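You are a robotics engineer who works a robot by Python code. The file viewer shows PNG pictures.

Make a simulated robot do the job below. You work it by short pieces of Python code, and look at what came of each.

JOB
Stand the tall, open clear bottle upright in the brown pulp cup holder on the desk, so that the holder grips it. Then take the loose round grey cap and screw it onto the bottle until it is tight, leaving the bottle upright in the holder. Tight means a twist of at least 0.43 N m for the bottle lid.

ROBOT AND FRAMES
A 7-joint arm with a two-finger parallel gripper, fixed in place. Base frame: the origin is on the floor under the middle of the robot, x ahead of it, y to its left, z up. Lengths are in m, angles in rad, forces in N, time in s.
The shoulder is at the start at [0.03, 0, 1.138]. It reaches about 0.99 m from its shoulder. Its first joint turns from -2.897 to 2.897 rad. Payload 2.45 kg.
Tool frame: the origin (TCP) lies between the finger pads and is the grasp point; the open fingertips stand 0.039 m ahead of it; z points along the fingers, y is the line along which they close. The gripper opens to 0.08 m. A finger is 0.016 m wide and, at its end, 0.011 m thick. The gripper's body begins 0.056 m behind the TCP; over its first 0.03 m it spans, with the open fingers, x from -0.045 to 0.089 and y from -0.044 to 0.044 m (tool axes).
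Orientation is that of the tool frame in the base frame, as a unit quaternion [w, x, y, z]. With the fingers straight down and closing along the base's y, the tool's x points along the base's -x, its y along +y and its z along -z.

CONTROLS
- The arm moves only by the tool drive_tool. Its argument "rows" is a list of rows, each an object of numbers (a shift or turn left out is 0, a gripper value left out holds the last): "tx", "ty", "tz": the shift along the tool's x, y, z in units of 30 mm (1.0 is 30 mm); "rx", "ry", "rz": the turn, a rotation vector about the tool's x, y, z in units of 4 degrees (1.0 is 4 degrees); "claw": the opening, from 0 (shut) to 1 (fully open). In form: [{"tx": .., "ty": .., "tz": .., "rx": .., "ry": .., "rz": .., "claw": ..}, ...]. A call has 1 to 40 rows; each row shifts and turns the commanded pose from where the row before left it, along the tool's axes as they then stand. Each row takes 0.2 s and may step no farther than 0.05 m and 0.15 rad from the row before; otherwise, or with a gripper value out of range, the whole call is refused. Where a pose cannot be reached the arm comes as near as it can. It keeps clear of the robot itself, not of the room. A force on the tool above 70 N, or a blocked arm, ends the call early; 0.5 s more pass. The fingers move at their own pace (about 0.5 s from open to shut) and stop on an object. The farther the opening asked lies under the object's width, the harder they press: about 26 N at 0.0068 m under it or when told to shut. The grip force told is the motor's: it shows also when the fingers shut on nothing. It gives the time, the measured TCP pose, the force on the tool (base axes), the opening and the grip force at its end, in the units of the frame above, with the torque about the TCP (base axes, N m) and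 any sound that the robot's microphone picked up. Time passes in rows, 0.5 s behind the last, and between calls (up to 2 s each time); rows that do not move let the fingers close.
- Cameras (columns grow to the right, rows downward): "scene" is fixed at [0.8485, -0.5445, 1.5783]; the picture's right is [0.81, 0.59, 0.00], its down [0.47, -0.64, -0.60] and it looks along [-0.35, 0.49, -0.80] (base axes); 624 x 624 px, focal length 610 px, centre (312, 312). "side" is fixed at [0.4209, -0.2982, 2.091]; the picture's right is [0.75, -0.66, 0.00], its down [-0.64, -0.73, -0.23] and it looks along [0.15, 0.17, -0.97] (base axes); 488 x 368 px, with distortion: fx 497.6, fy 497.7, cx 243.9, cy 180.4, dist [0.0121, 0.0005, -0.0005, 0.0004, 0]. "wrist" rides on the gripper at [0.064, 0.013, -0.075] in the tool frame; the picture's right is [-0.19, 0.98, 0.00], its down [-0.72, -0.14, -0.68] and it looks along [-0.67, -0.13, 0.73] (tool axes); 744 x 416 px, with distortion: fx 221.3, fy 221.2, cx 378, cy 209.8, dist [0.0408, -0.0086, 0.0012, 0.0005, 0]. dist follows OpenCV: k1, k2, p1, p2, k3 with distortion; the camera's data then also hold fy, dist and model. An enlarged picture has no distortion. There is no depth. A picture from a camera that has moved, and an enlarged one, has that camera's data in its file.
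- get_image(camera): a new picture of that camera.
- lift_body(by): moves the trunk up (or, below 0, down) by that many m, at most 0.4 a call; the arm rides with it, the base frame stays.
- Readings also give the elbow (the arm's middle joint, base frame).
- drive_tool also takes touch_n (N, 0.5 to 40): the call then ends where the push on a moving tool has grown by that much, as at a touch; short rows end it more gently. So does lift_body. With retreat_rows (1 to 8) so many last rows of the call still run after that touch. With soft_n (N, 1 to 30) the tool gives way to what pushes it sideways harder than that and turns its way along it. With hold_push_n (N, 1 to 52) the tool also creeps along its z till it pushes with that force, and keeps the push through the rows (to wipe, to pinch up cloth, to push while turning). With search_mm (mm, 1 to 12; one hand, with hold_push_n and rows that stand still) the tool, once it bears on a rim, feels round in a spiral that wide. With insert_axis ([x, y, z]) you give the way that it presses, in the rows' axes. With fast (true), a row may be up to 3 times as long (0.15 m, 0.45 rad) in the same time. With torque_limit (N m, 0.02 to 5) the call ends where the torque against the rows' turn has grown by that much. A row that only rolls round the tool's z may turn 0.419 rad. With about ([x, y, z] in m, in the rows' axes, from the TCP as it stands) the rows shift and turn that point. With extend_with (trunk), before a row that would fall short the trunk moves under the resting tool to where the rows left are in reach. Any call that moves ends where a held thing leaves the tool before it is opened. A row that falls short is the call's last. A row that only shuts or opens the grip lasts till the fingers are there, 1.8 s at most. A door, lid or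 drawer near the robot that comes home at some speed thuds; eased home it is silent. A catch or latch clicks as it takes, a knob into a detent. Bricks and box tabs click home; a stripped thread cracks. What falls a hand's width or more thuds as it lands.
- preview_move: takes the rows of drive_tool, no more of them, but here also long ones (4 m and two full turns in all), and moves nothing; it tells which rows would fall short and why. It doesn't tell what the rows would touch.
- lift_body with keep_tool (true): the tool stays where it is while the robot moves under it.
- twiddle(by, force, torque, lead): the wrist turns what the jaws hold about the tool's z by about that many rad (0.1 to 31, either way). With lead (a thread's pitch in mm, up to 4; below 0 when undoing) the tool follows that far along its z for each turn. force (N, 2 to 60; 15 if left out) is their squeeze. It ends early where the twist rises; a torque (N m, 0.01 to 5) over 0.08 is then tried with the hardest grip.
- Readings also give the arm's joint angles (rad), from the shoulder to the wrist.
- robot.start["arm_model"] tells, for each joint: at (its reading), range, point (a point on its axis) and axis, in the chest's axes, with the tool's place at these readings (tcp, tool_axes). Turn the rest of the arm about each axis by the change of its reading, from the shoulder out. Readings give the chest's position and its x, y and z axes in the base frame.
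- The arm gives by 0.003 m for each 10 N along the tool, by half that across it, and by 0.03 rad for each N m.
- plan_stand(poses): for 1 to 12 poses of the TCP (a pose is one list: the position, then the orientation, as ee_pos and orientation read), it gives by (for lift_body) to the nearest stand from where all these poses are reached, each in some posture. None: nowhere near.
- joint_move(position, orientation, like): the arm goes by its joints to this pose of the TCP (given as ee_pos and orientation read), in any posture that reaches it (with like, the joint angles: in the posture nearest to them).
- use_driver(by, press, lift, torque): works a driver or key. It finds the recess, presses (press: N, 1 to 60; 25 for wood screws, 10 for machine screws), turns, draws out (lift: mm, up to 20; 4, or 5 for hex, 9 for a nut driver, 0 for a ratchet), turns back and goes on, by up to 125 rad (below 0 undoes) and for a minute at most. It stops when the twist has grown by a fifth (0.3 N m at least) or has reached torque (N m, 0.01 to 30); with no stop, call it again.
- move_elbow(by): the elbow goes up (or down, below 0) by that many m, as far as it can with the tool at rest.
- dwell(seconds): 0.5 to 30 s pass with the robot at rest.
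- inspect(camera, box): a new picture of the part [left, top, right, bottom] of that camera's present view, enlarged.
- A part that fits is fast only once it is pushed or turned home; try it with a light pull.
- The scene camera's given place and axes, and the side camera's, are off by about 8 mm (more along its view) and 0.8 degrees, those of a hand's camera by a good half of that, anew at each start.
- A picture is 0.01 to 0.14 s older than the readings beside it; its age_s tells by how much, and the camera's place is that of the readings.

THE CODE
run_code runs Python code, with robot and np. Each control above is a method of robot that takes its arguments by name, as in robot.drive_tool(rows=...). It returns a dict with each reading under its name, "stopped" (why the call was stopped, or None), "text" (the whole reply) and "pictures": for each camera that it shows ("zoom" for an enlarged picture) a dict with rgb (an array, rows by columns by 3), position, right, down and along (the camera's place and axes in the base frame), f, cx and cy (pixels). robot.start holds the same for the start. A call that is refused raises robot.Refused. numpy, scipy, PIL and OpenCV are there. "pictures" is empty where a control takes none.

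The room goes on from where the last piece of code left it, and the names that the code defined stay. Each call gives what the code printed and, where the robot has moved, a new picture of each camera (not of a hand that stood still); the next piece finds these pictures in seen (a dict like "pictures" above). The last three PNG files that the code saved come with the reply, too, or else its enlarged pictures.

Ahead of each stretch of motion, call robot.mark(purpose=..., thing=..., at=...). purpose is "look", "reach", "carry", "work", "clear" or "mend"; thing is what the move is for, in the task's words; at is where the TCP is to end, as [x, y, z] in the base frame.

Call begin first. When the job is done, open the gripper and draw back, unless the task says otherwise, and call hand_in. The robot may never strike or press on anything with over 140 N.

Request:
begin()

```text
The code runs in /workdir/runs/start0.
t: 0.0
ee_pos: [0.3335, -0.2944, 1.1383]
orientation: [0.0, 0.0, 1.0, 0.0]
ft_force: [-0.4, 0.4, -0.5]
ft_torque: [-0.04, 0.0, 0.03]
width: 0.0798
finger_force: 0.1
joint angles: [0.595, 0.15, -0.19, 2.063, 0.035, 0.93, -0.805]
elbow: [0.1065, -0.062, 1.5334]
trunk travel left (down, up): [-0.167, 0.373]
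chest position: [-0.0002, -0.0002, 1.1373]
chest axes: [[1.0, -0.0001, -0.0003], [0.0001, 1.0, 0.0001], [0.0003, -0.0001, 1.0]]
at 0 s; pictures: scene, wrist, side
```

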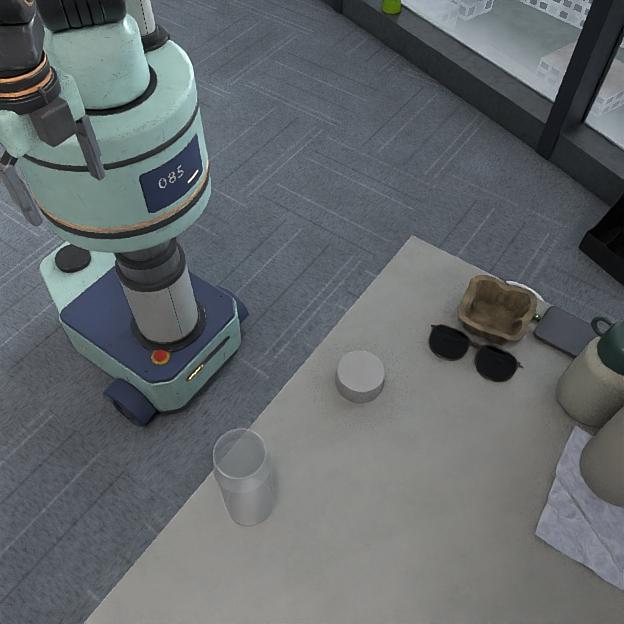

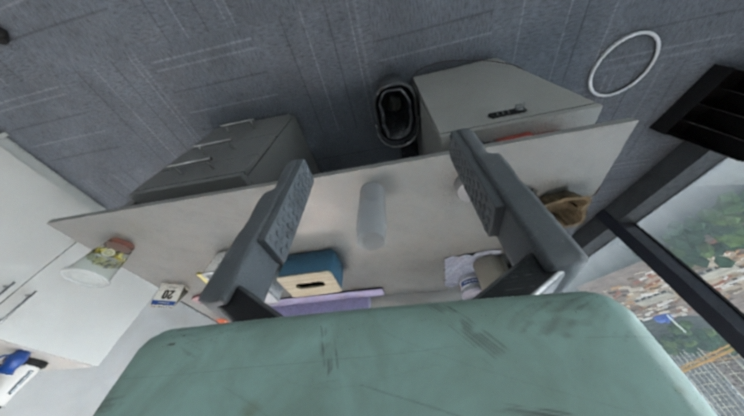

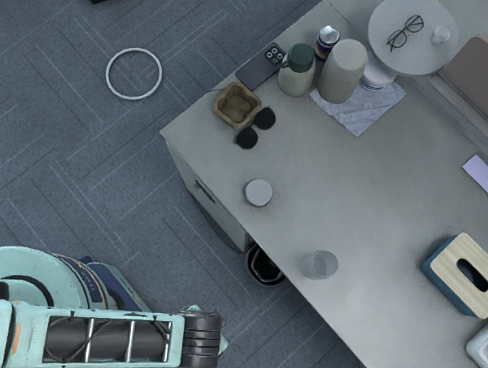

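```python
import json
print({k:v for k,v in robot.start.items() if k not in ('pictures','text')})
for k,p in robot.start['pictures'].items():
    print(k,{a:b for a,b in p.items() if a!='rgb'})
from PIL import Image
Z={}
def zoom(cam,box,name):
    r=robot.inspect(camera=cam,box=box)
    p=r['pictures']['zoom']
    Z[name]=p
    Image.fromarray(p['rgb']).save(name+'.png')
    print(name,p['rgb'].shape,{a:b for a,b in p.items() if a!='rgb'})
    return p
zoom('scene',[185,415,305,535],'s_bottle')
zoom('scene',[310,325,414,429],'s_cap')
zoom('scene',[445,255,549,359],'s_holder')
```

```text
{'stopped': None, 't': 0.0, 'ee_pos': [0.3335, -0.2944, 1.1383], 'orientation': [0.0, 0.0, 1.0, 0.0], 'ft_force': [-0.4, 0.4, -0.5], 'ft_torque': [-0.04, 0.0, 0.03], 'width': 0.0798, 'finger_force': 0.1, 'joint angles': [0.595, 0.15, -0.19, 2.063, 0.035, 0.93, -0.805], 'elbow': [0.1065, -0.062, 1.5334], 'trunk travel left (down, up)': [-0.167, 0.373], 'chest position': [-0.0002, -0.0002, 1.1373], 'chest axes': [[1.0, -0.0001, -0.0003], [0.0001, 1.0, 0.0001], [0.0003, -0.0001, 1.0]], 'arm_model': {'at': [0.59533, 0.1501, -0.19076, 2.06368, 0.03508, 0.93078, -0.80477], 'range': [[-2.86234, 2.86234], [-1.46608, 2.05949], [-2.56563, 2.56563], [0.03491, 2.56563], [-2.86234, 2.86234], [-2.00713, 2.00713], [-3.00197, 3.00197]], 'point': [[0.0298, 0.0, -0.1728], [0.0297, 0.0001, 0.0003], [0.0448, -0.0101, 0.1206], [0.1074, -0.0617, 0.3955], [0.1914, -0.147, 0.3557], [0.333, -0.2942, 0.2037], [0.333, -0.2942, 0.1337]], 'axis': [[0.0003, -0.0001, -1.0], [0.5608, 0.828, 0.0001], [0.1236, -0.0838, 0.9888], [0.7058, 0.7078, -0.0282], [0.556, -0.5783, -0.5971], [0.7208, 0.6931, -0.0001], [0.0001, -0.0002, -1.0]], 'slides': [False, False, False, False, False, False, False], 'tcp': [0.333, -0.2943, 0.0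], 'tool_axes': [[-1.0, 0.0002, -0.0001], [0.0002, 1.0, -0.0002], [0.0001, -0.0002, -1.0]]}}
scene {'position': array([ 0.8485, -0.5445,  1.5783]), 'right': array([0.8072, 0.5903, 0.    ]), 'down': array([ 0.4717, -0.6449, -0.6014]), 'along': array([-0.355 ,  0.4854, -0.799 ]), 'f': 609.9, 'cx': 312.0, 'cy': 312.0, 'age_s': 0.045}
wrist {'position': array([ 0.2697, -0.2808,  1.2134]), 'right': array([1.930e-01, 9.812e-01, 1.000e-04]), 'down': array([ 0.718 , -0.1414,  0.6816]), 'along': array([ 0.6688, -0.1315, -0.7318]), 'f': 221.3, 'cx': 378.0, 'cy': 209.8, 'fy': 221.2, 'dist': array([ 0.0408, -0.0086,  0.0012,  0.0005,  0.    ]), 'model': 'radial', 'age_s': 0.043}
side {'position': array([ 0.4209, -0.2982,  2.091 ]), 'right': array([ 0.7513, -0.6599,  0.    ]), 'down': array([-0.6429, -0.7319, -0.2259]), 'along': array([ 0.1491,  0.1697, -0.9741]), 'f': 497.6, 'cx': 243.9, 'cy': 180.4, 'fy': 497.7, 'dist': array([ 0.0121,  0.0005, -0.0005,  0.0004,  0.    ]), 'model': 'radial', 'age_s': 0.018}
s_bottle (624, 624, 3) {'position': array([ 0.8485, -0.5445,  1.5783]), 'right': array([0.8072, 0.5903, 0.    ]), 'down': array([ 0.4717, -0.6449, -0.6014]), 'along': array([-0.355 ,  0.4854, -0.799 ]), 'f': 3171.7, 'cx': 660.4, 'cy': -535.6, 'age_s': 0.045}
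s_cap (624, 624, 3) {'position': array([ 0.8485, -0.5445,  1.5783]), 'right': array([0.8072, 0.5903, 0.    ]), 'down': array([ 0.4717, -0.6449, -0.6014]), 'along': array([-0.355 ,  0.4854, -0.799 ]), 'f': 3659.6, 'cx': 12.0, 'cy': -78.0, 'age_s': 0.045}
s_holder (624, 624, 3) {'position': array([ 0.8485, -0.5445,  1.5783]), 'right': array([0.8072, 0.5903, 0.    ]), 'down': array([ 0.4717, -0.6449, -0.6014]), 'along': array([-0.355 ,  0.4854, -0.799 ]), 'f': 3659.6, 'cx': -798.0, 'cy': 342.0, 'age_s': 0.045}
at 0 s; pictures: s_bottle.png, s_cap.png, s_holder.png
```

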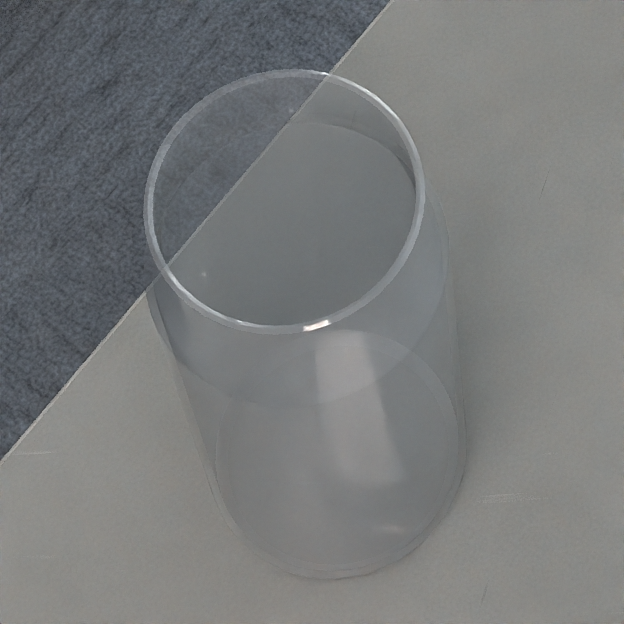

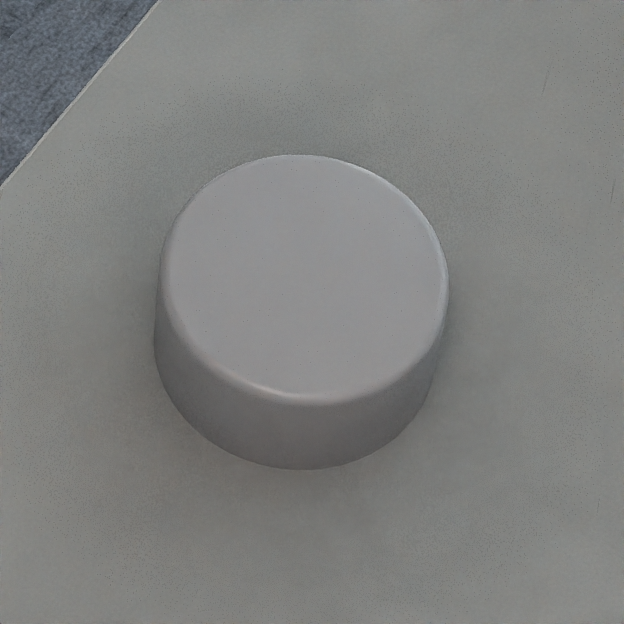

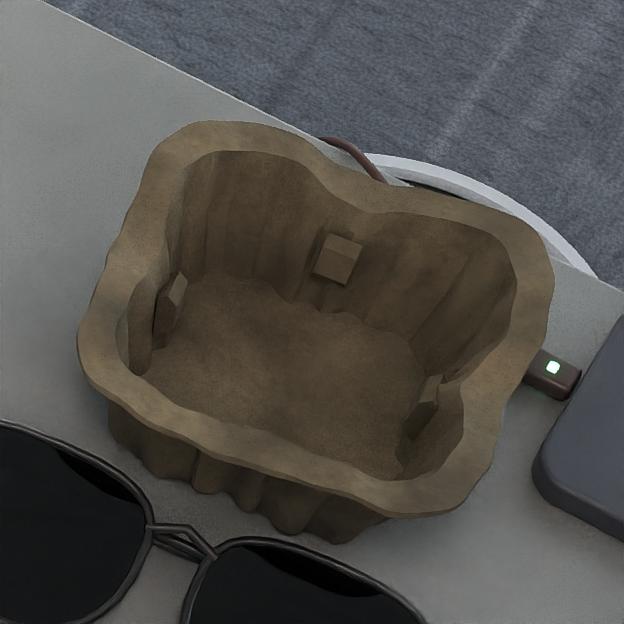

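```python
zoom('side',[280,234,362,296],'d_bottle')
zoom('side',[218,162,300,224],'d_cap')
zoom('side',[196,74,278,136],'d_holder')
```

```text
d_bottle (372, 488, 3) {'position': array([ 0.4209, -0.2982,  2.091 ]), 'right': array([ 0.7513, -0.6599,  0.    ]), 'down': array([-0.6429, -0.7319, -0.2259]), 'along': array([ 0.1491,  0.1697, -0.9741]), 'f': 2964.3, 'cx': -214.8, 'cy': -317.6, 'age_s': 0.018}
d_cap (372, 488, 3) {'position': array([ 0.4209, -0.2982,  2.091 ]), 'right': array([ 0.7513, -0.6599,  0.    ]), 'down': array([-0.6429, -0.7319, -0.2259]), 'along': array([ 0.1491,  0.1697, -0.9741]), 'f': 2961.3, 'cx': 154.0, 'cy': 111.2, 'age_s': 0.018}
d_holder (372, 488, 3) {'position': array([ 0.4209, -0.2982,  2.091 ]), 'right': array([ 0.7513, -0.6599,  0.    ]), 'down': array([-0.6429, -0.7319, -0.2259]), 'along': array([ 0.1491,  0.1697, -0.9741]), 'f': 2961.3, 'cx': 285.0, 'cy': 634.5, 'age_s': 0.018}
at 0 s; pictures: d_bottle.png, d_cap.png, d_holder.png
```

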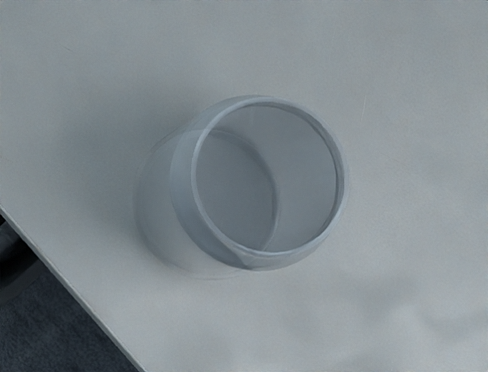

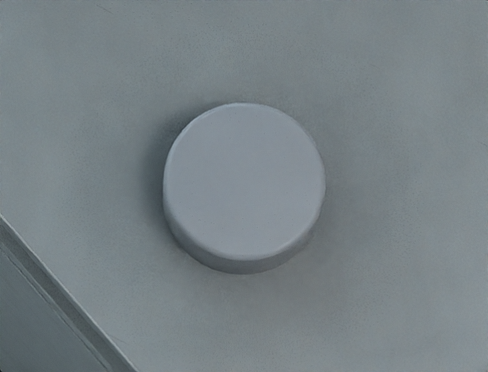

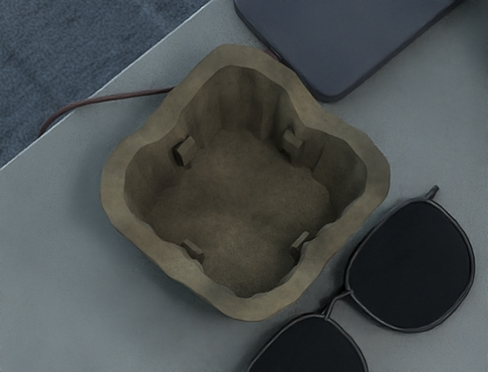

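```python
zoom('wrist',[300,172,450,256],'w_bottle')
zoom('wrist',[500,165,640,245],'w_holder')
zoom('scene',[400,220,624,444],'s_area')
```

```text
w_bottle (417, 744, 3) {'position': array([ 0.2697, -0.2808,  1.2134]), 'right': array([1.930e-01, 9.812e-01, 1.000e-04]), 'down': array([ 0.718 , -0.1414,  0.6816]), 'along': array([ 0.6688, -0.1315, -0.7318]), 'f': 1099.6, 'cx': 386.9, 'cy': 187.6, 'age_s': 0.043}
w_holder (417, 744, 3) {'position': array([ 0.2697, -0.2808,  1.2134]), 'right': array([1.930e-01, 9.812e-01, 1.000e-04]), 'down': array([ 0.718 , -0.1414,  0.6816]), 'along': array([ 0.6688, -0.1315, -0.7318]), 'f': 1167.1, 'cx': -610.0, 'cy': 233.9, 'age_s': 0.043}
s_area (624, 624, 3) {'position': array([ 0.8485, -0.5445,  1.5783]), 'right': array([0.8072, 0.5903, 0.    ]), 'down': array([ 0.4717, -0.6449, -0.6014]), 'along': array([-0.355 ,  0.4854, -0.799 ]), 'f': 1699.1, 'cx': -245.1, 'cy': 256.3, 'age_s': 0.045}
at 0 s; pictures: w_bottle.png, w_holder.png, s_area.png
```

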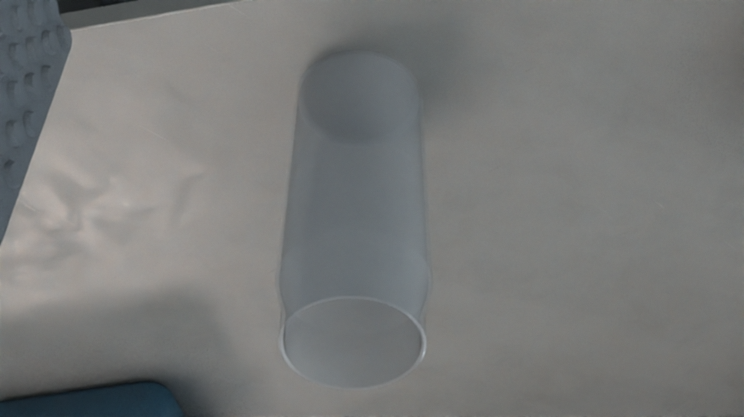

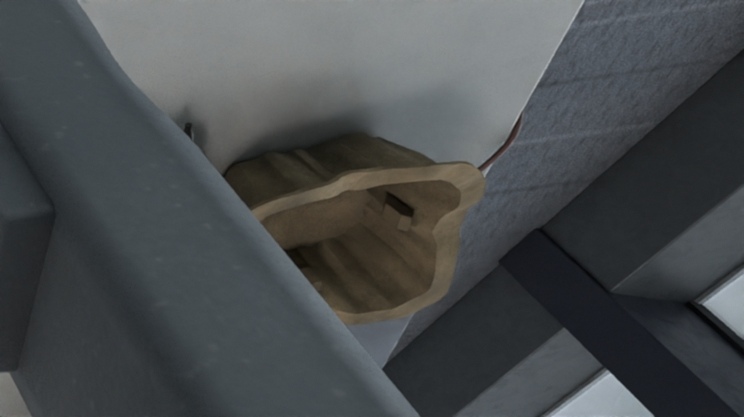

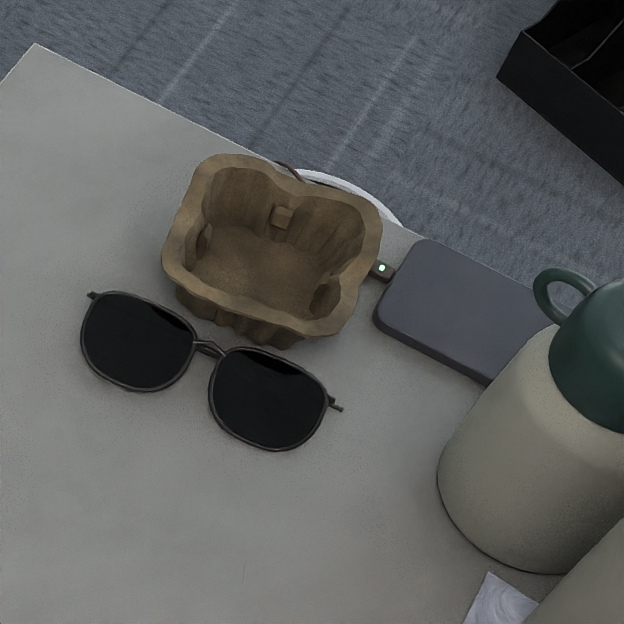

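```python
import cv2
from scipy.optimize import least_squares
from scipy.spatial.transform import Rotation as Rot
def ray(p,u,v):
    if 'dist' in p:
        K=np.array([[p['f'],0,p['cx']],[0,p.get('fy',p['f']),p['cy']],[0,0,1]])
        x,y=cv2.undistortPoints(np.array([[[u,v]]],float),K,np.array(p['dist']))[0,0]
    else:
        x,y=(u-p['cx'])/p['f'],(v-p['cy'])/p['f']
    d=x*np.array(p['right'])+y*np.array(p['down'])+np.array(p['along'])
    return np.array(p['position']),d/np.linalg.norm(d)
def tri(obs):
    A=np.zeros((3,3));b=np.zeros(3);R=[]
    for p,u,v in obs:
        o,d=ray(p,u,v);M=np.eye(3)-np.outer(d,d);A+=M;b+=M@o;R.append((o,M))
    X=np.linalg.solve(A,b)
    return X.round(4),[round(float(np.linalg.norm(M@(X-o))),4) for o,M in R]
def onz(p,u,v,z):
    o,d=ray(p,u,v);return o+d*(z-o[2])/d[2]
P0=robot.start['pictures']
print('bottle top',tri([(Z['s_bottle'],285,201),(Z['d_bottle'],268,177),(Z['w_bottle'],352,343)]))
print('bottle bot',tri([(Z['s_bottle'],340,455),(Z['d_bottle'],208,203),(Z['w_bottle'],360,97)]))
print('cap',tri([(Z['s_cap'],305,279),(Z['d_cap'],245,181)]))
print('corner',tri([(Z['s_area'],36,43),(P0['side'],160,132),(P0['wrist'],638,121)]))
print('pad',tri([(Z['s_holder'],338,259),(Z['d_holder'],187,151),(Z['w_holder'],398,213)]))
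zoom('side',[130,100,212,162],'d_corner')
zoom('wrist',[570,85,700,158],'w_corner')
zoom('scene',[520,420,624,600],'s_cloth')
```

```text
bottle top (array([ 0.6112, -0.3634,  0.9293]), [0.0031, 0.004, 0.001])
bottle bot (array([ 0.6098, -0.3632,  0.7698]), [0.0031, 0.0045, 0.0015])
cap (array([ 0.6279, -0.1237,  0.8075]), [0.0017, 0.0017])
corner (array([0.5394, 0.1864, 0.7731]), [0.0061, 0.0027, 0.0086])
pad (array([0.736 , 0.1307, 0.7954]), [0.0048, 0.002, 0.0056])
d_corner (372, 488, 3) {'position': array([ 0.4209, -0.2982,  2.091 ]), 'right': array([ 0.7513, -0.6599,  0.    ]), 'down': array([-0.6429, -0.7319, -0.2259]), 'along': array([ 0.1491,  0.1697, -0.9741]), 'f': 2964.3, 'cx': 678.0, 'cy': 480.2, 'age_s': 0.018}
w_corner (417, 744, 3) {'position': array([ 0.2697, -0.2808,  1.2134]), 'right': array([1.930e-01, 9.812e-01, 1.000e-04]), 'down': array([ 0.718 , -0.1414,  0.6816]), 'along': array([ 0.6688, -0.1315, -0.7318]), 'f': 1293.3, 'cx': -1069.1, 'cy': 708.7, 'age_s': 0.043}
s_cloth (624, 624, 3) {'position': array([ 0.8485, -0.5445,  1.5783]), 'right': array([0.8072, 0.5903, 0.    ]), 'down': array([ 0.4717, -0.6449, -0.6014]), 'along': array([-0.355 ,  0.4854, -0.799 ]), 'f': 2114.4, 'cx': -457.6, 'cy': -374.4, 'age_s': 0.045}
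at 0 s; pictures: d_corner.png, w_corner.png, s_cloth.png
```

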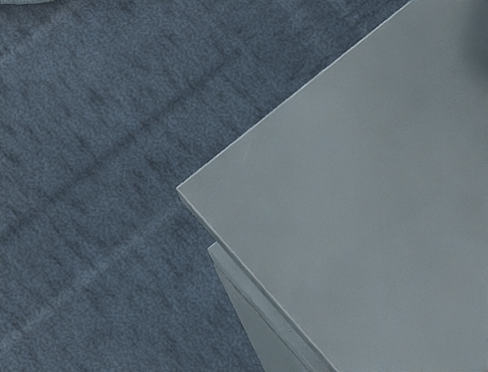

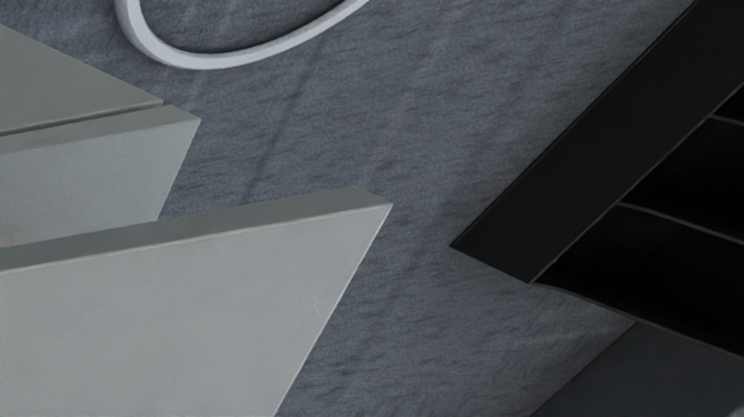

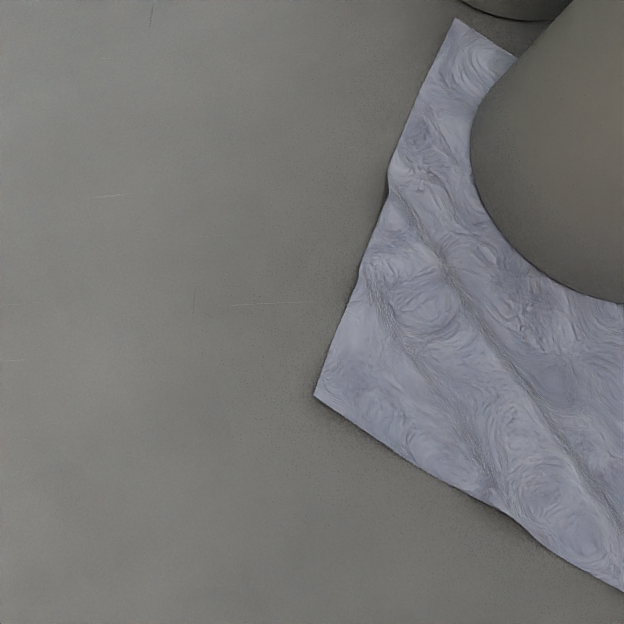

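```python
zoom('side',[295,60,415,150],'d_cloth')
zoom('wrist',[410,230,540,303],'w_cloth')
zoom('scene',[0,90,150,240],'s_hand')
```

```text
d_cloth (372, 488, 3) {'position': array([ 0.4209, -0.2982,  2.091 ]), 'right': array([ 0.7513, -0.6599,  0.    ]), 'down': array([-0.6429, -0.7319, -0.2259]), 'along': array([ 0.1491,  0.1697, -0.9741]), 'f': 2029.1, 'cx': -208.4, 'cy': 493.0, 'age_s': 0.018}
w_cloth (417, 744, 3) {'position': array([ 0.2697, -0.2808,  1.2134]), 'right': array([1.930e-01, 9.812e-01, 1.000e-04]), 'down': array([ 0.718 , -0.1414,  0.6816]), 'along': array([ 0.6688, -0.1315, -0.7318]), 'f': 1267.9, 'cx': -173.9, 'cy': -112.7, 'age_s': 0.043}
s_hand (624, 624, 3) {'position': array([ 0.8485, -0.5445,  1.5783]), 'right': array([0.8072, 0.5903, 0.    ]), 'down': array([ 0.4717, -0.6449, -0.6014]), 'along': array([-0.355 ,  0.4854, -0.799 ]), 'f': 2537.3, 'cx': 1297.9, 'cy': 923.5, 'age_s': 0.045}
at 0 s; pictures: d_cloth.png, w_cloth.png, s_hand.png
```

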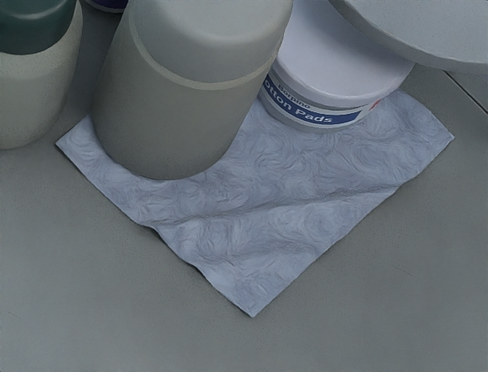

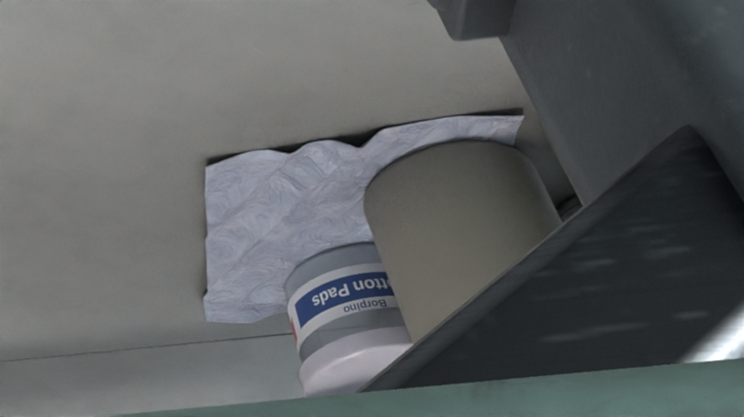

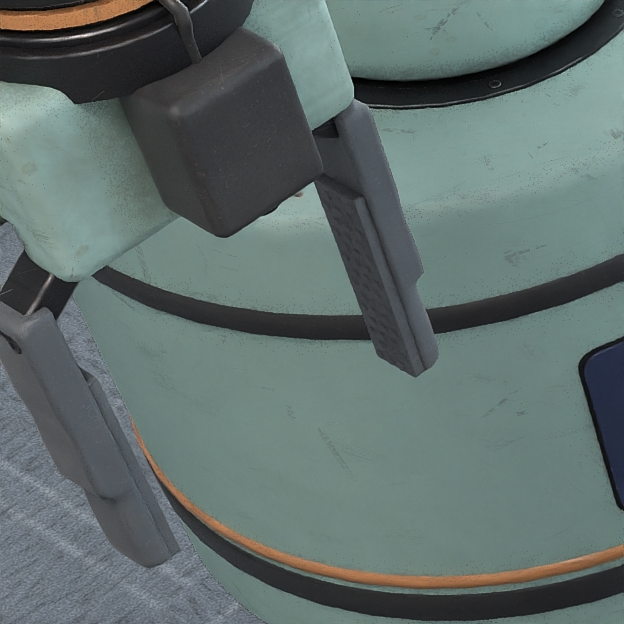

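```python
zoom('wrist',[190,145,400,275],'w_fl')
zoom('wrist',[380,120,590,250],'w_fr')
zoom('side',[255,15,395,120],'d_thermos')
```

```text
w_fl (417, 744, 3) {'position': array([ 0.2697, -0.2808,  1.2134]), 'right': array([1.930e-01, 9.812e-01, 1.000e-04]), 'down': array([ 0.718 , -0.1414,  0.6816]), 'along': array([ 0.6688, -0.1315, -0.7318]), 'f': 712.2, 'cx': 632.3, 'cy': 207.9, 'age_s': 0.043}
w_fr (417, 744, 3) {'position': array([ 0.2697, -0.2808,  1.2134]), 'right': array([1.930e-01, 9.812e-01, 1.000e-04]), 'down': array([ 0.718 , -0.1414,  0.6816]), 'along': array([ 0.6688, -0.1315, -0.7318]), 'f': 712.2, 'cx': 37.5, 'cy': 287.6, 'age_s': 0.043}
d_thermos (372, 488, 3) {'position': array([ 0.4209, -0.2982,  2.091 ]), 'right': array([ 0.7513, -0.6599,  0.    ]), 'down': array([-0.6429, -0.7319, -0.2259]), 'along': array([ 0.1491,  0.1697, -0.9741]), 'f': 1736.9, 'cx': -38.6, 'cy': 579.3, 'age_s': 0.018}
at 0 s; pictures: w_fl.png, w_fr.png, d_thermos.png
```

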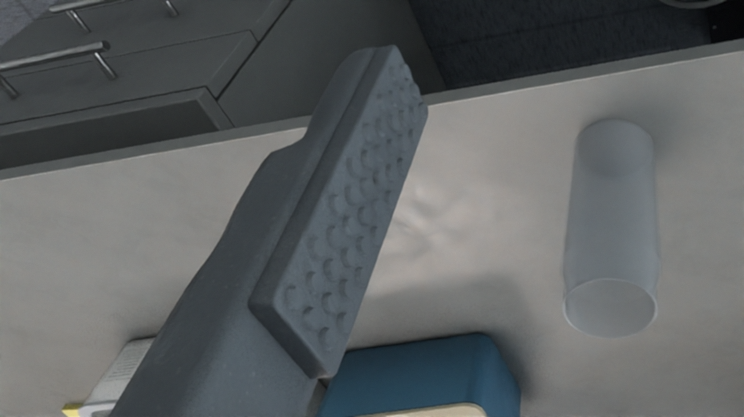

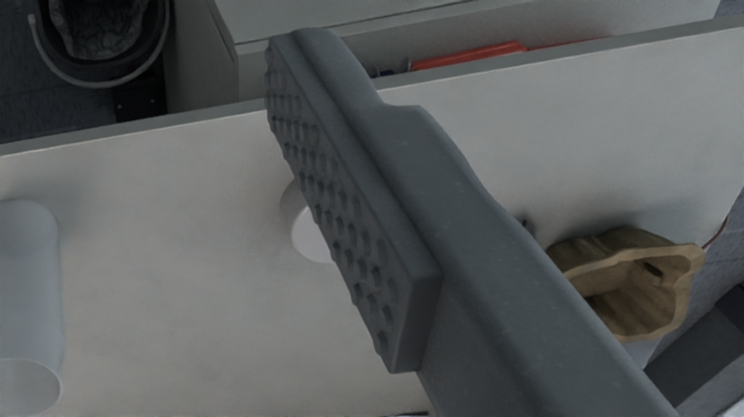

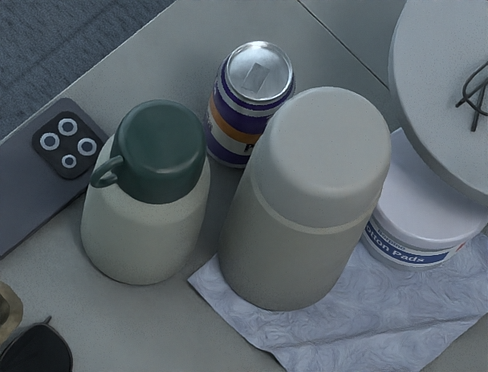

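```python
from scipy import ndimage as ndi
def Rq(q): return Rot.from_quat([q[1],q[2],q[3],q[0]]).as_matrix()
def qR(R):
    q=Rot.from_matrix(R).as_quat(); return [float(q[3]),float(q[0]),float(q[1]),float(q[2])]
p0=np.array(robot.start['ee_pos']);R0=Rq(robot.start['orientation'])
def ontooly(p,u,v,y):
    o,d=ray(p,u,v);o=R0.T@(o-p0);d=R0.T@d
    return (o+d*(y-o[1])/d[1]).round(4)
for uv in [(395,46),(428,108),(272,305),(330,376)]: print(ontooly(Z['w_fl'],*uv,-0.04))
for uv in [(270,38),(268,110),(412,280),(390,373)]: print(ontooly(Z['w_fr'],*uv,0.04))
print('ring',tri([(Z['s_area'],540,283),(Z['d_thermos'],93,183)]))
def ell_pts(e,n=60,a0=0,a1=360):
    (cx,cy),(A,B),ang=e;t=np.radians(np.linspace(a0,a1,n,endpoint=False));c,s=np.cos(np.radians(ang)),np.sin(np.radians(ang))
    M=np.array([[c,-s],[s,c]])
    P=np.c_[A/2*np.cos(t),B/2*np.sin(t)]@M.T+[cx,cy]
    N=np.c_[np.cos(t)/A,np.sin(t)/B]@M.T;N/=np.linalg.norm(N,axis=1)[:,None]
    return P,N
def refine(name,pts,mode,w=6,n=60,iters=2):
    g=ndi.gaussian_filter(Z[name]['rgb'].astype(float).mean(2),1.0)
    e=cv2.fitEllipse(np.array(pts,np.float32))
    for it in range(iters):
        P,N=ell_pts(e,n);s=np.arange(-w,w+.01,.25);out=[]
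        for p,nn in zip(P,N):
            def f(o):
                q=p+(s+o)[:,None]*nn-0.5
                return ndi.map_coordinates(g,[q[:,1],q[:,0]],order=1,mode='nearest')
            sc={'ridge':lambda:2*f(0)-f(5)-f(-5),'fall':lambda:f(-1)-f(1),'rise':lambda:f(1)-f(-1),'abs':lambda:abs(f(1)-f(-1))}[mode]()
            out.append(p+s[np.argmax(sc)]*nn)
        out=np.array(out);keep=np.ones(len(out),bool)
        for k in range(4):
            e=cv2.fitEllipse(out[keep].astype(np.float32));Q,_=ell_pts(e,2000)
            d=np.linalg.norm(out[:,None]-Q[None],axis=2).min(1);keep=d<max(0.8,np.percentile(d,75))
        w=max(3,w/2)
    return e,out[keep]
E={}
E['s_bottle']=refine('s_bottle',[(148,215),(421,190),(295,73),(272,329),(187,113),(385,280),(175,285),(385,108)],'ridge')
E['d_bottle']=refine('d_bottle',[(194,177),(341,177),(265,101),(268,254),(215,124),(322,229)],'ridge',4)
E['w_bottle']=refine('w_bottle',[(281,340),(424,343),(352,297),(352,389),(300,310),(405,373)],'ridge',4)
E['s_cap']=refine('s_cap',[(161,270),(449,285),(300,154),(310,406),(205,188),(408,368),(410,198),(195,362)],'fall',4)
E['d_cap']=refine('d_cap',[(164,182),(325,180),(243,102),(246,260),(188,125),(302,236)],'fall',4)
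def show(names,fn,extra=None):
    ims=[]
    for n in names:
        im=Z[n]['rgb'].copy()
        for p in E[n][1]: cv2.circle(im,(int(p[0]),int(p[1])),1,(255,0,0),-1)
        c=np.zeros((624,im.shape[1],3),np.uint8);c[:im.shape[0]]=im;ims.append(c)
    Image.fromarray(np.hstack(ims)).save(fn)
show(['s_bottle','d_bottle','w_bottle'],'o1.png');show(['s_cap','d_cap'],'o2.png')
for k in E: print(k,E[k][0])
```

```text
[ 0.0083 -0.04    0.0364]
[-0.0061 -0.04    0.0377]
[ 0.0084 -0.04   -0.0222]
[-0.0059 -0.04   -0.0225]
[0.0106 0.04   0.0324]
[-0.0021  0.04    0.0325]
[ 0.0116  0.04   -0.0246]
[-0.0028  0.04   -0.0242]
ring (array([0.8692, 0.0662, 0.9182]), [0.0, 0.0])
s_bottle ((285.81854248046875, 199.61813354492188), (254.365234375, 275.7228698730469), 65.96006774902344)
d_bottle ((269.8133239746094, 176.7557373046875), (152.67901611328125, 158.30419921875), 150.6238555908203)
w_bottle ((353.23095703125, 343.5415344238281), (92.94694519042969, 143.3223876953125), 90.8533706665039)
s_cap ((305.4981689453125, 279.94476318359375), (249.1813507080078, 286.63494873046875), 100.0328140258789)
d_cap ((244.4323272705078, 181.50489807128906), (156.9996795654297, 161.38177490234375), 106.953857421875)
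at 0 s; pictures: o1.png, o2.png
```

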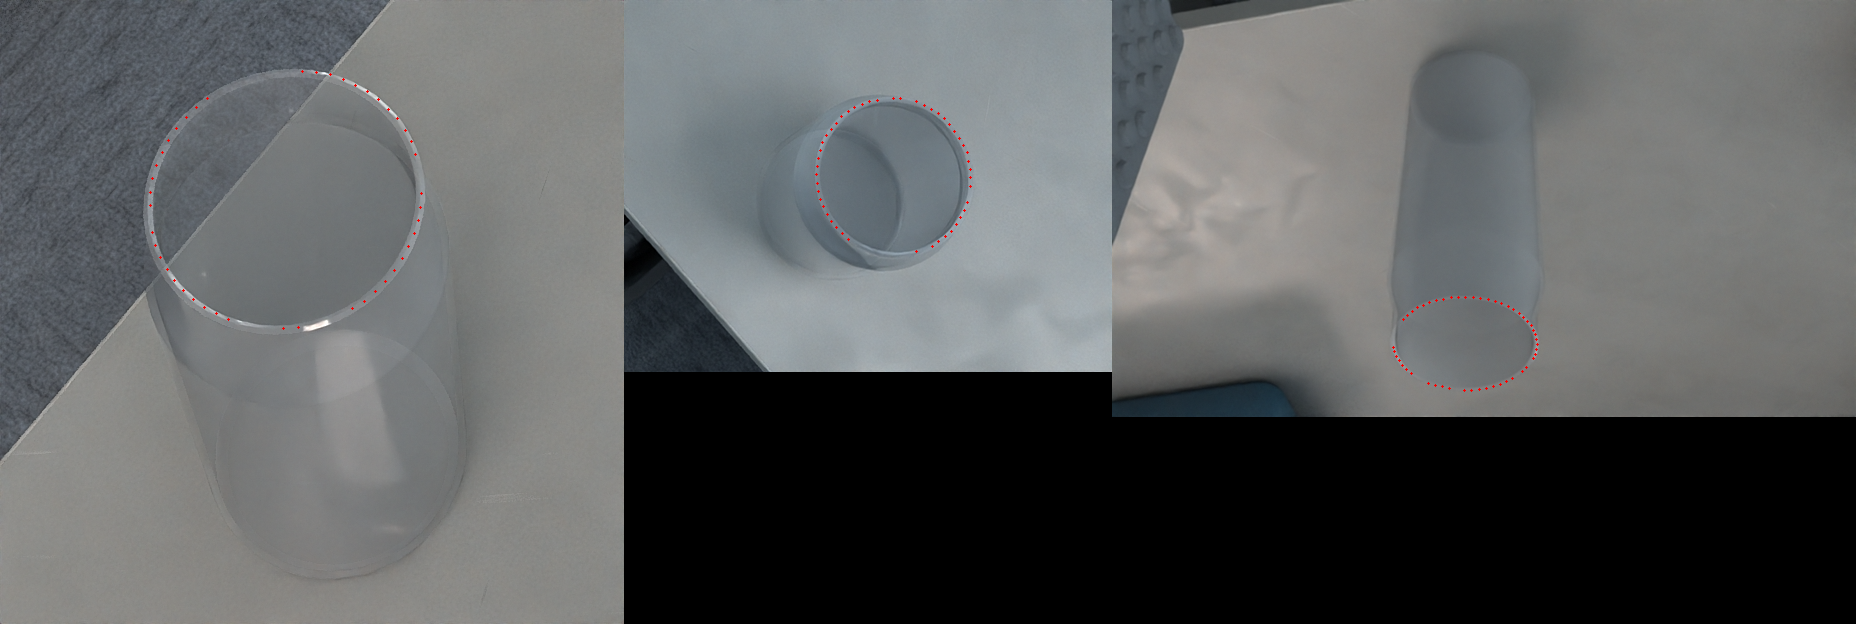

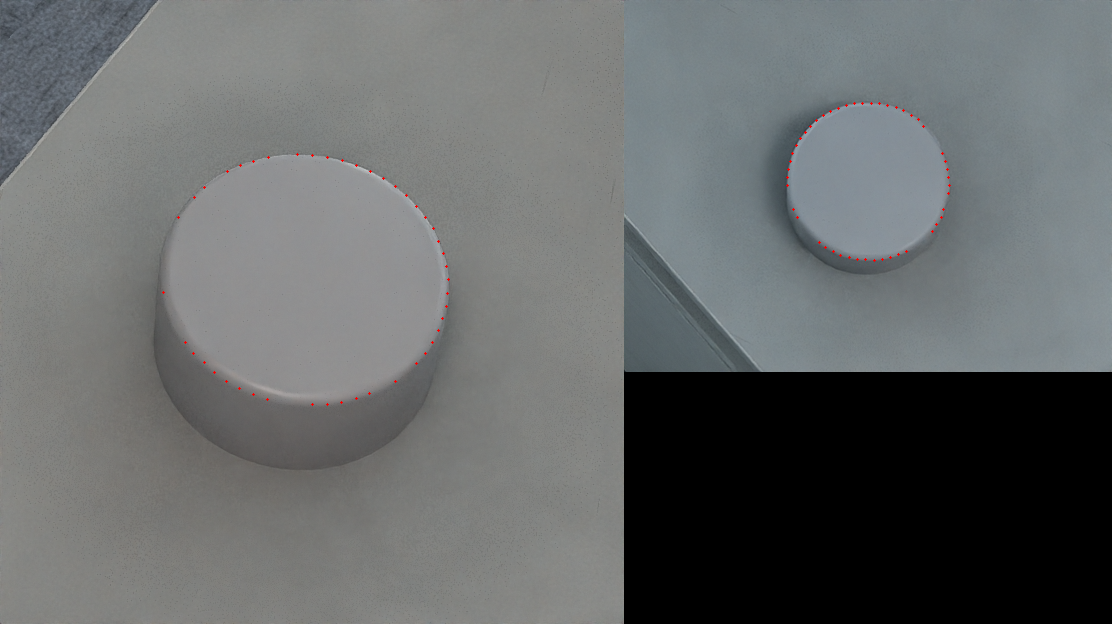

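```python
POSE={}  # picture name -> (pos,R) of tool
for n in Z: POSE[n]=(p0,R0)
CAM={'s':'scene','d':'side','w':'wrist'}
def campose(n,V):
    p=Z[n];c=V['cam_'+n[0]]
    M=np.c_[p['right'],p['down'],p['along']];u,_,vt=np.linalg.svd(M);M=u@vt
    return np.array(p['position'])+M@c[:3], M@Rot.from_rotvec(c[3:]).as_matrix()
def proj(n,X,V):
    o,M=campose(n,V);c=(np.atleast_2d(X)-o)@M;p=Z[n]
    return np.c_[c[:,0]/c[:,2]*p['f']+p['cx'],c[:,1]/c[:,2]*p['f']+p['cy']]
def back(n,uv,z,V):
    o,M=campose(n,V);p=Z[n];uv=np.atleast_2d(uv).astype(float)
    d=np.c_[(uv[:,0]-p['cx'])/p['f'],(uv[:,1]-p['cy'])/p['f'],np.ones(len(uv))]@M.T
    return o+d*((z-o[2])/d[:,2])[:,None]
def circres(n,pts,c,r,V):
    X=back(n,pts,c[2],V);d=X-c;L=np.linalg.norm(d,axis=1);e=d/L[:,None];Y=c+e*r
    a=proj(n,Y,V);t=proj(n,Y+1e-4*np.cross([0,0,1],e),V)-a;t/=np.linalg.norm(t,axis=1)[:,None]
    dd=np.array(pts)-a
    return dd[:,0]*t[:,1]-dd[:,1]*t[:,0]
V={'cam_s':np.zeros(6),'cam_d':np.zeros(6),'cam_w':np.zeros(6),'bottle':np.array([.611,-.363,.929,.03]),'cap':np.array([.628,-.124,.805,.035]),'pad':np.array([.007,.038,-.021,.04])}
PT={'corner':[('s_area',35.5,43),('d_corner',176.5,188.5),('w_corner',393,204)],
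    'cloth1':[('s_cloth',314,395),('d_cloth',253,317.5),('w_cloth',205,167)],
    'cloth2':[('s_cloth',456,18),('d_cloth',55,143),('w_cloth',524,116)],
    'padN':[('s_holder',338,259),('d_holder',187,151),('w_holder',398,213)]}
SIG={'padN':5}
CIRC={'bottle':['s_bottle','d_bottle','w_bottle'],'cap':['s_cap','d_cap']}
# finger pad corners: picture, sx, side, tip?, u, v
FP=[('w_fl',1,-1,1,395,46),('w_fl',-1,-1,1,428,108),('w_fl',1,-1,0,272,305),('w_fl',-1,-1,0,330,376),
    ('w_fr',1,1,1,270,38),('w_fr',-1,1,1,268,110),('w_fr',1,1,0,412,280),('w_fr',-1,1,0,390,373),
    ('s_hand',-1,1,1,415,377),('s_hand',1,1,1,378,355)]
EXTRA=[]
def solve(verbose=True):
    global V,SD
    for k,o in PT.items():
        if k not in V: V[k]=tri([(Z[n],u,v) for n,u,v in o])[0]
    keys=list(V);sz=np.cumsum([0]+[len(V[k]) for k in keys])
    un=lambda x:{k:x[sz[i]:sz[i+1]] for i,k in enumerate(keys)}
    def parts(W):
        r={}
        for c,s in (('s',1),('d',1),('w',.55)):
            r['prior'+c]=W['cam_'+c]/(s*np.array([.005,.005,.008,.009,.009,.009]))
        for k,o in PT.items():
            for n,u,v in o: r[k+n]=(proj(n,W[k],W)[0]-[u,v])/SIG.get(k,1.5)
        for k,ns in CIRC.items():
            for n in ns: r[k+n]=circres(n,E[n][1],W[k][:3],W[k][3],W)/(0.8*np.sqrt(len(E[n][1])/4))
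        for i,(n,sx,sy,tip,u,v) in enumerate(FP):
            a=W['pad'];p,R=POSE[n]
            r['fp%d'%i+n]=(proj(n,p+R@[sx*a[0],sy*a[3],a[1] if tip else a[2]],W)[0]-[u,v])/3
        r['pad']=(W['pad']-[.0075,.038,-.021,.040])/[.001,.001,.01,.0007]
        for i,f in enumerate(EXTRA): r['x%d'%i]=f(W)
        return r
    s=least_squares(lambda x:np.concatenate(list(parts(un(x)).values())),np.concatenate([V[k] for k in keys]),x_scale=.001)
    V=un(s.x);SD=un(np.sqrt(np.diag(np.linalg.pinv(s.jac.T@s.jac))))
    if verbose:
        for k in V: print(k,V[k].round(4),SD[k].round(4))
        print({k:round(float(np.linalg.norm(v)),1) for k,v in parts(V).items()})
np.set_printoptions(suppress=True,linewidth=150)
solve()
```

```text
cam_s [-0.0008  0.0006 -0.0051 -0.0164  0.0106  0.    ] [0.0032 0.0027 0.0046 0.0035 0.0037 0.0035]
cam_d [-0.0011 -0.0039  0.0084  0.0029  0.0061 -0.0052] [0.0037 0.0039 0.0058 0.0035 0.0034 0.0035]
cam_w [-0.0006  0.0012  0.0017  0.0055  0.0016  0.0035] [0.0004 0.0008 0.0013 0.0033 0.0033 0.0025]
bottle [ 0.6226 -0.3647  0.9191  0.0301] [0.002  0.0013 0.002  0.0002]
cap [ 0.6407 -0.1203  0.7859  0.0361] [0.0023 0.002  0.0032 0.0003]
pad [ 0.0071  0.038  -0.0215  0.0405] [0.0002 0.001  0.0011 0.0004]
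corner [0.5509 0.1979 0.7523] [0.0024 0.004  0.004 ]
cloth1 [ 0.9556 -0.1793  0.7595] [0.0043 0.0026 0.004 ]
cloth2 [0.9401 0.0033 0.7598] [0.0044 0.0032 0.0041]
padN [0.7509 0.1388 0.7784] [0.0034 0.0041 0.0046]
{'priors': 2.3, 'priord': 1.6, 'priorw': 1.5, 'corners_area': 0.4, 'cornerd_corner': 0.1, 'cornerw_corner': 0.2, 'cloth1s_cloth': 0.1, 'cloth1d_cloth': 0.1, 'cloth1w_cloth': 0.2, 'cloth2s_cloth': 0.2, 'cloth2d_cloth': 0.5, 'cloth2w_cloth': 0.3, 'padNs_holder': 0.0, 'padNd_holder': 0.3, 'padNw_holder': 0.2, 'bottles_bottle': 1.2, 'bottled_bottle': 1.2, 'bottlew_bottle': 1.1, 'caps_cap': 1.7, 'capd_cap': 1.2, 'fp0w_fl': 0.7, 'fp1w_fl': 0.6, 'fp2w_fl': 0.0, 'fp3w_fl': 0.6, 'fp4w_fr': 0.7, 'fp5w_fr': 1.2, 'fp6w_fr': 0.7, 'fp7w_fr': 0.8, 'fp8s_hand': 0.4, 'fp9s_hand': 0.3, 'pad': 0.8}
at 0 s; pictures: none, as the robot has not moved
```

```python
def fitzr(obs,xy,z0,r0):
    s=least_squares(lambda x:np.concatenate([circres(n,np.array(p,float),np.array([xy[0],xy[1],x[0]]),x[1],V) for n,p in obs]),[z0,r0],x_scale=.001)
    return s.x.round(4),s.fun.round(1)
print('bottom',fitzr([('s_bottle',[(467,450),(460,490),(440,528),(400,562),(330,579),(270,566),(228,522),(215,490)]),('d_bottle',[(134,203),(155,150),(160,260)]),('w_bottle',[(360,52),(320,61),(400,63)])],V['bottle'],.755,.034))
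print('shoulder',fitzr([('s_bottle',[(450,260),(440,315),(410,355),(300,405),(200,375),(160,325),(148,295)]),('d_bottle',[(170,185),(255,270)])],V['bottle'],.88,.034))
print('capbottom',fitzr([('s_cap',[(154,345),(180,412),(240,458),(305,469),(370,455),(420,410)]),('d_cap',[(240,274),(190,256),(290,259)])],V['cap'],.755,.036))
zp=V['padN'][2]
pp=back('d_holder',[(187,151),(293,140),(192,248),(301,240)],zp+.003,V);print(pp,pp.mean(0))
def triV(obs):
    s=least_squares(lambda X:np.concatenate([proj(n,X,V)[0]-[u,v] for n,u,v in obs]),tri([(Z[n],u,v) for n,u,v in obs])[0],x_scale=.001);return s.x.round(4),s.fun.round(1)
for z in (.795,.80,.805,.81):
    a=back('s_holder',[(215,121),(540,235),(440,513),(80,350)],z,V);b=back('d_holder',[(101,190),(232,44),(389,175),(248,320)],z,V);print(z,a.mean(0),b.mean(0))
print(b)
print('ring',triV([('s_area',540,283),('d_thermos',93,183)]))

S={'pos':p0.copy(),'R':R0.copy()}   # commanded pose
def Ryaw(a): return Rot.from_rotvec([0,0,a]).as_matrix()@R0   # a>0: counter-clockwise from above
def rows_from(poses,claw=None,start=None):
    p,R=start if start else (S['pos'],S['R']);rows=[]
    for i,(q,Q) in enumerate(poses):
        t=R.T@(np.array(q)-p)/.03;r=Rot.from_matrix(R.T@Q).as_rotvec()/np.radians(4)
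        row=dict(zip(('tx','ty','tz','rx','ry','rz'),map(float,np.r_[t,r])))
        if claw is not None: row['claw']=float(claw[i] if np.ndim(claw) else claw)
        rows.append(row);p,R=np.array(q),Q
    return rows
def ease(n):
    t=np.arange(1,n+1)/n;return t*t*(3-2*t)
def bez(ctrl,R1,n,rot_span=(0,1)):
    C=np.array([S['pos']]+[np.array(c,float) for c in ctrl]);t=np.linspace(0,1,400);k=len(C)-1
    from math import comb
    B=sum(comb(k,i)*((1-t)**(k-i)*t**i)[:,None]*C[i] for i in range(k+1))
    L=np.r_[0,np.cumsum(np.linalg.norm(np.diff(B,axis=0),axis=1))]
    rv=Rot.from_matrix(S['R'].T@R1).as_rotvec() if np.ndim(R1)==2 else np.array(R1,float)
    out=[]
    for i,s in enumerate(ease(n)):
        u=np.clip(((i+1)/n-rot_span[0])/(rot_span[1]-rot_span[0]),0,1);u=u*u*(3-2*u)
        out.append((np.array([np.interp(s*L[-1],L,B[:,j]) for j in range(3)]),S['R']@Rot.from_rotvec(rv*u).as_matrix()))
    return out
b=V['bottle']
path=bez([[.55,-.35,1.12],[b[0],b[1],1.08],[b[0],b[1],.985]],R0,14)
print(robot.preview_move(rows=rows_from(path+[([b[0],b[1],.895],R0),([b[0],b[1],.98],R0),([.75,.10,.98],R0),([.75,.10,.89],R0)]))['text'])
```

```text
bottom (array([0.7547, 0.0339]), array([ 2.2,  0.6, -1.3, -1.6, -0.8, -4. , -1.1, -0.3,  2.3,  4.5, -0. ,  2.7,  1.5,  1.3]))
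shoulder (array([0.8841, 0.0348]), array([ 0.6, -3.4, -1.1,  1. ,  1.7,  1.3, -1.3,  1.5,  0.4]))
capbottom (array([0.7523, 0.0366]), array([-0.5, -0.1, -0.7,  0.8, -0.4,  0.3,  0.8, -0.2,  0.2]))
[[0.75052579 0.13727008 0.78142025]
 [0.7917818  0.1088274  0.78142025]
 [0.72083637 0.0991165  0.78142025]
 [0.76181103 0.06882053 0.78142025]] [0.75623875 0.10350863 0.78142025]
0.795 [0.75468553 0.10860057 0.795     ] [0.75674142 0.10447699 0.795     ]
0.8 [0.75529066 0.10442998 0.8       ] [0.75544993 0.10293399 0.8       ]
0.805 [0.7558958 0.1002594 0.805    ] [0.75415843 0.10139099 0.805     ]
0.81 [0.75650093 0.09608882 0.81      ] [0.75286694 0.09984798 0.81      ]
[[0.70119017 0.13913047 0.81      ]
 [0.79362503 0.15435894 0.81      ]
 [0.80569819 0.05823583 0.81      ]
 [0.71095434 0.04766668 0.81      ]]
ring (array([0.8864, 0.0753, 0.8972]), array([-0.6,  0.1,  0.3, -1. ]))
every row is in reach
at 0 s; pictures: scene, wrist, side
```

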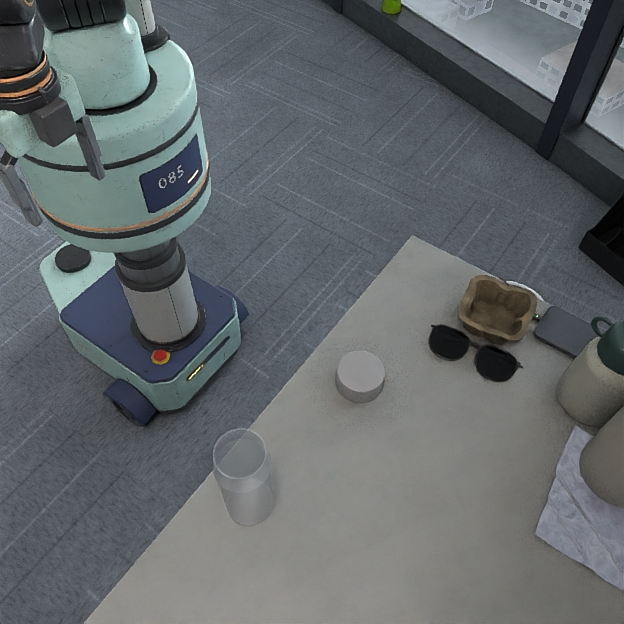

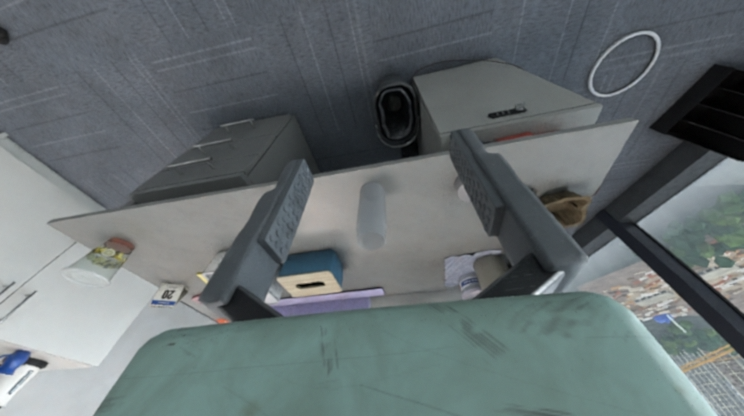

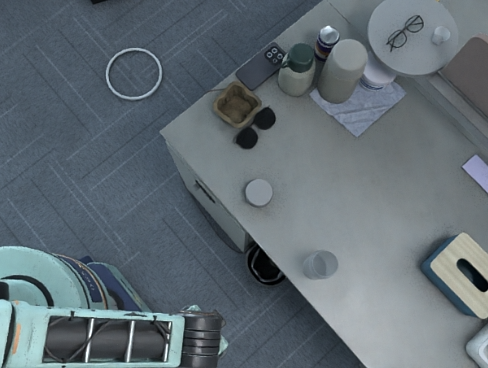

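```python
LOG=[]
def brief(r):
    print({k:r[k] for k in r if k not in ('pictures','text','chest axes','elbow')})
def go(path,claw=None,**kw):
    global last
    r=robot.drive_tool(rows=rows_from(path,claw),**kw);last=r;LOG.append({k:r[k] for k in r if k!='pictures'})
    if r['stopped']: S['pos'],S['R']=np.array(r['ee_pos']),Rq(r['orientation'])
    else: S['pos'],S['R']=np.array(path[-1][0],float),path[-1][1]
    brief(r);return r
def zz(cam,box,name):
    r=robot.inspect(camera=cam,box=[int(round(x)) for x in box]);p=r['pictures']['zoom'];Z[name]=p
    POSE[name]=(np.array(last['ee_pos']),Rq(last['orientation']))
    Image.fromarray(p['rgb']).save(name+'.png');return p
robot.mark(purpose='reach',thing='tall open clear bottle',at=[float(b[0]),float(b[1]),.892])
path=bez([[.52,-.34,1.12],[b[0],b[1],1.07],[b[0],b[1],.985]],R0,14)
r=go(path,1.0)
```

```text
{'stopped': None, 't': 3.3, 'ee_pos': [0.6228, -0.3645, 0.9837], 'orientation': [-0.001, 0.0, 1.0, 0.0], 'ft_force': [0.2, -0.1, 0.4], 'ft_torque': [0.0, 0.0, -0.03], 'width': 0.0798, 'finger_force': 0.0, 'joint angles': [0.494, 0.951, -0.108, 1.152, 0.101, 1.045, -0.607], "joints allow a turn about the tool's z of": [4.014, -2.793], 'trunk travel left (down, up)': [-0.167, 0.373], 'chest position': [-0.0001, -0.0003, 1.1373]}
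at 3 s; pictures: scene, wrist, side
```

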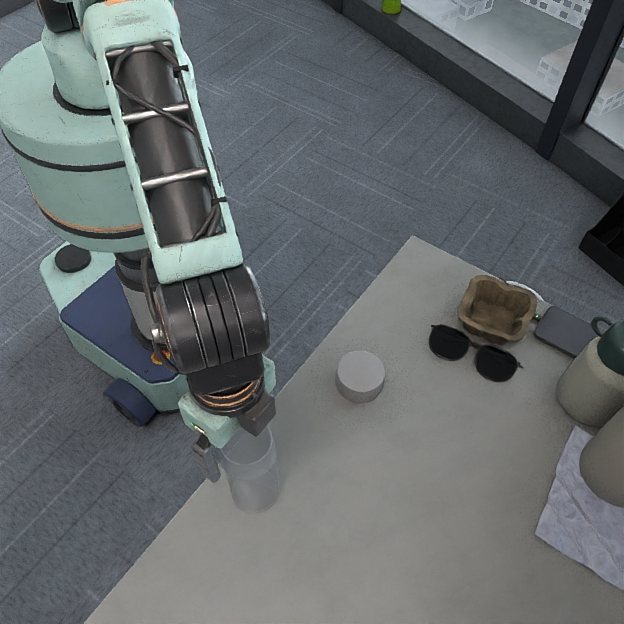

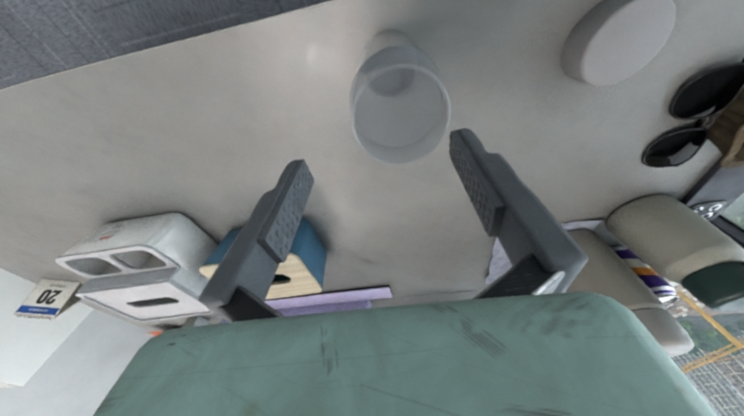

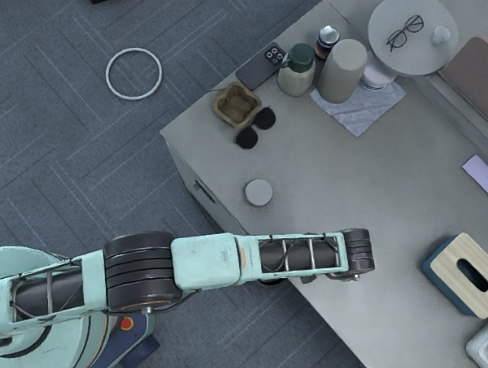

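```python
zz('scene',[180,400,300,520],'s_b2')
zz('wrist',[290,20,510,175],'w_b2')
zz('wrist',[540,0,700,95],'w_cap2')
for n in ('s_b2','w_b2'): print(proj(n,V['bottle'][:3],V))
print(last['text'])
```

```text
[[312.08424382 274.32644903]]
[[313.90606381 312.47139774]]
t: 3.3
ee_pos: [0.6228, -0.3645, 0.9837]
orientation: [-0.001, 0.0, 1.0, 0.0]
ft_force: [0.2, -0.1, 0.4]
ft_torque: [0.0, 0.0, -0.03]
width: 0.0798
finger_force: 0.0
joint angles: [0.494, 0.951, -0.108, 1.152, 0.101, 1.045, -0.607]
elbow: [0.3388, -0.1704, 1.3432]
joints allow a turn about the tool's z of: [4.014, -2.793]
trunk travel left (down, up): [-0.167, 0.373]
chest position: [-0.0001, -0.0003, 1.1373]
chest axes: [[1.0, -0.0001, -0.0003], [0.0001, 1.0, 0.0001], [0.0003, -0.0001, 1.0]]
at 4 s; pictures: s_b2.png, w_b2.png, w_cap2.png
```

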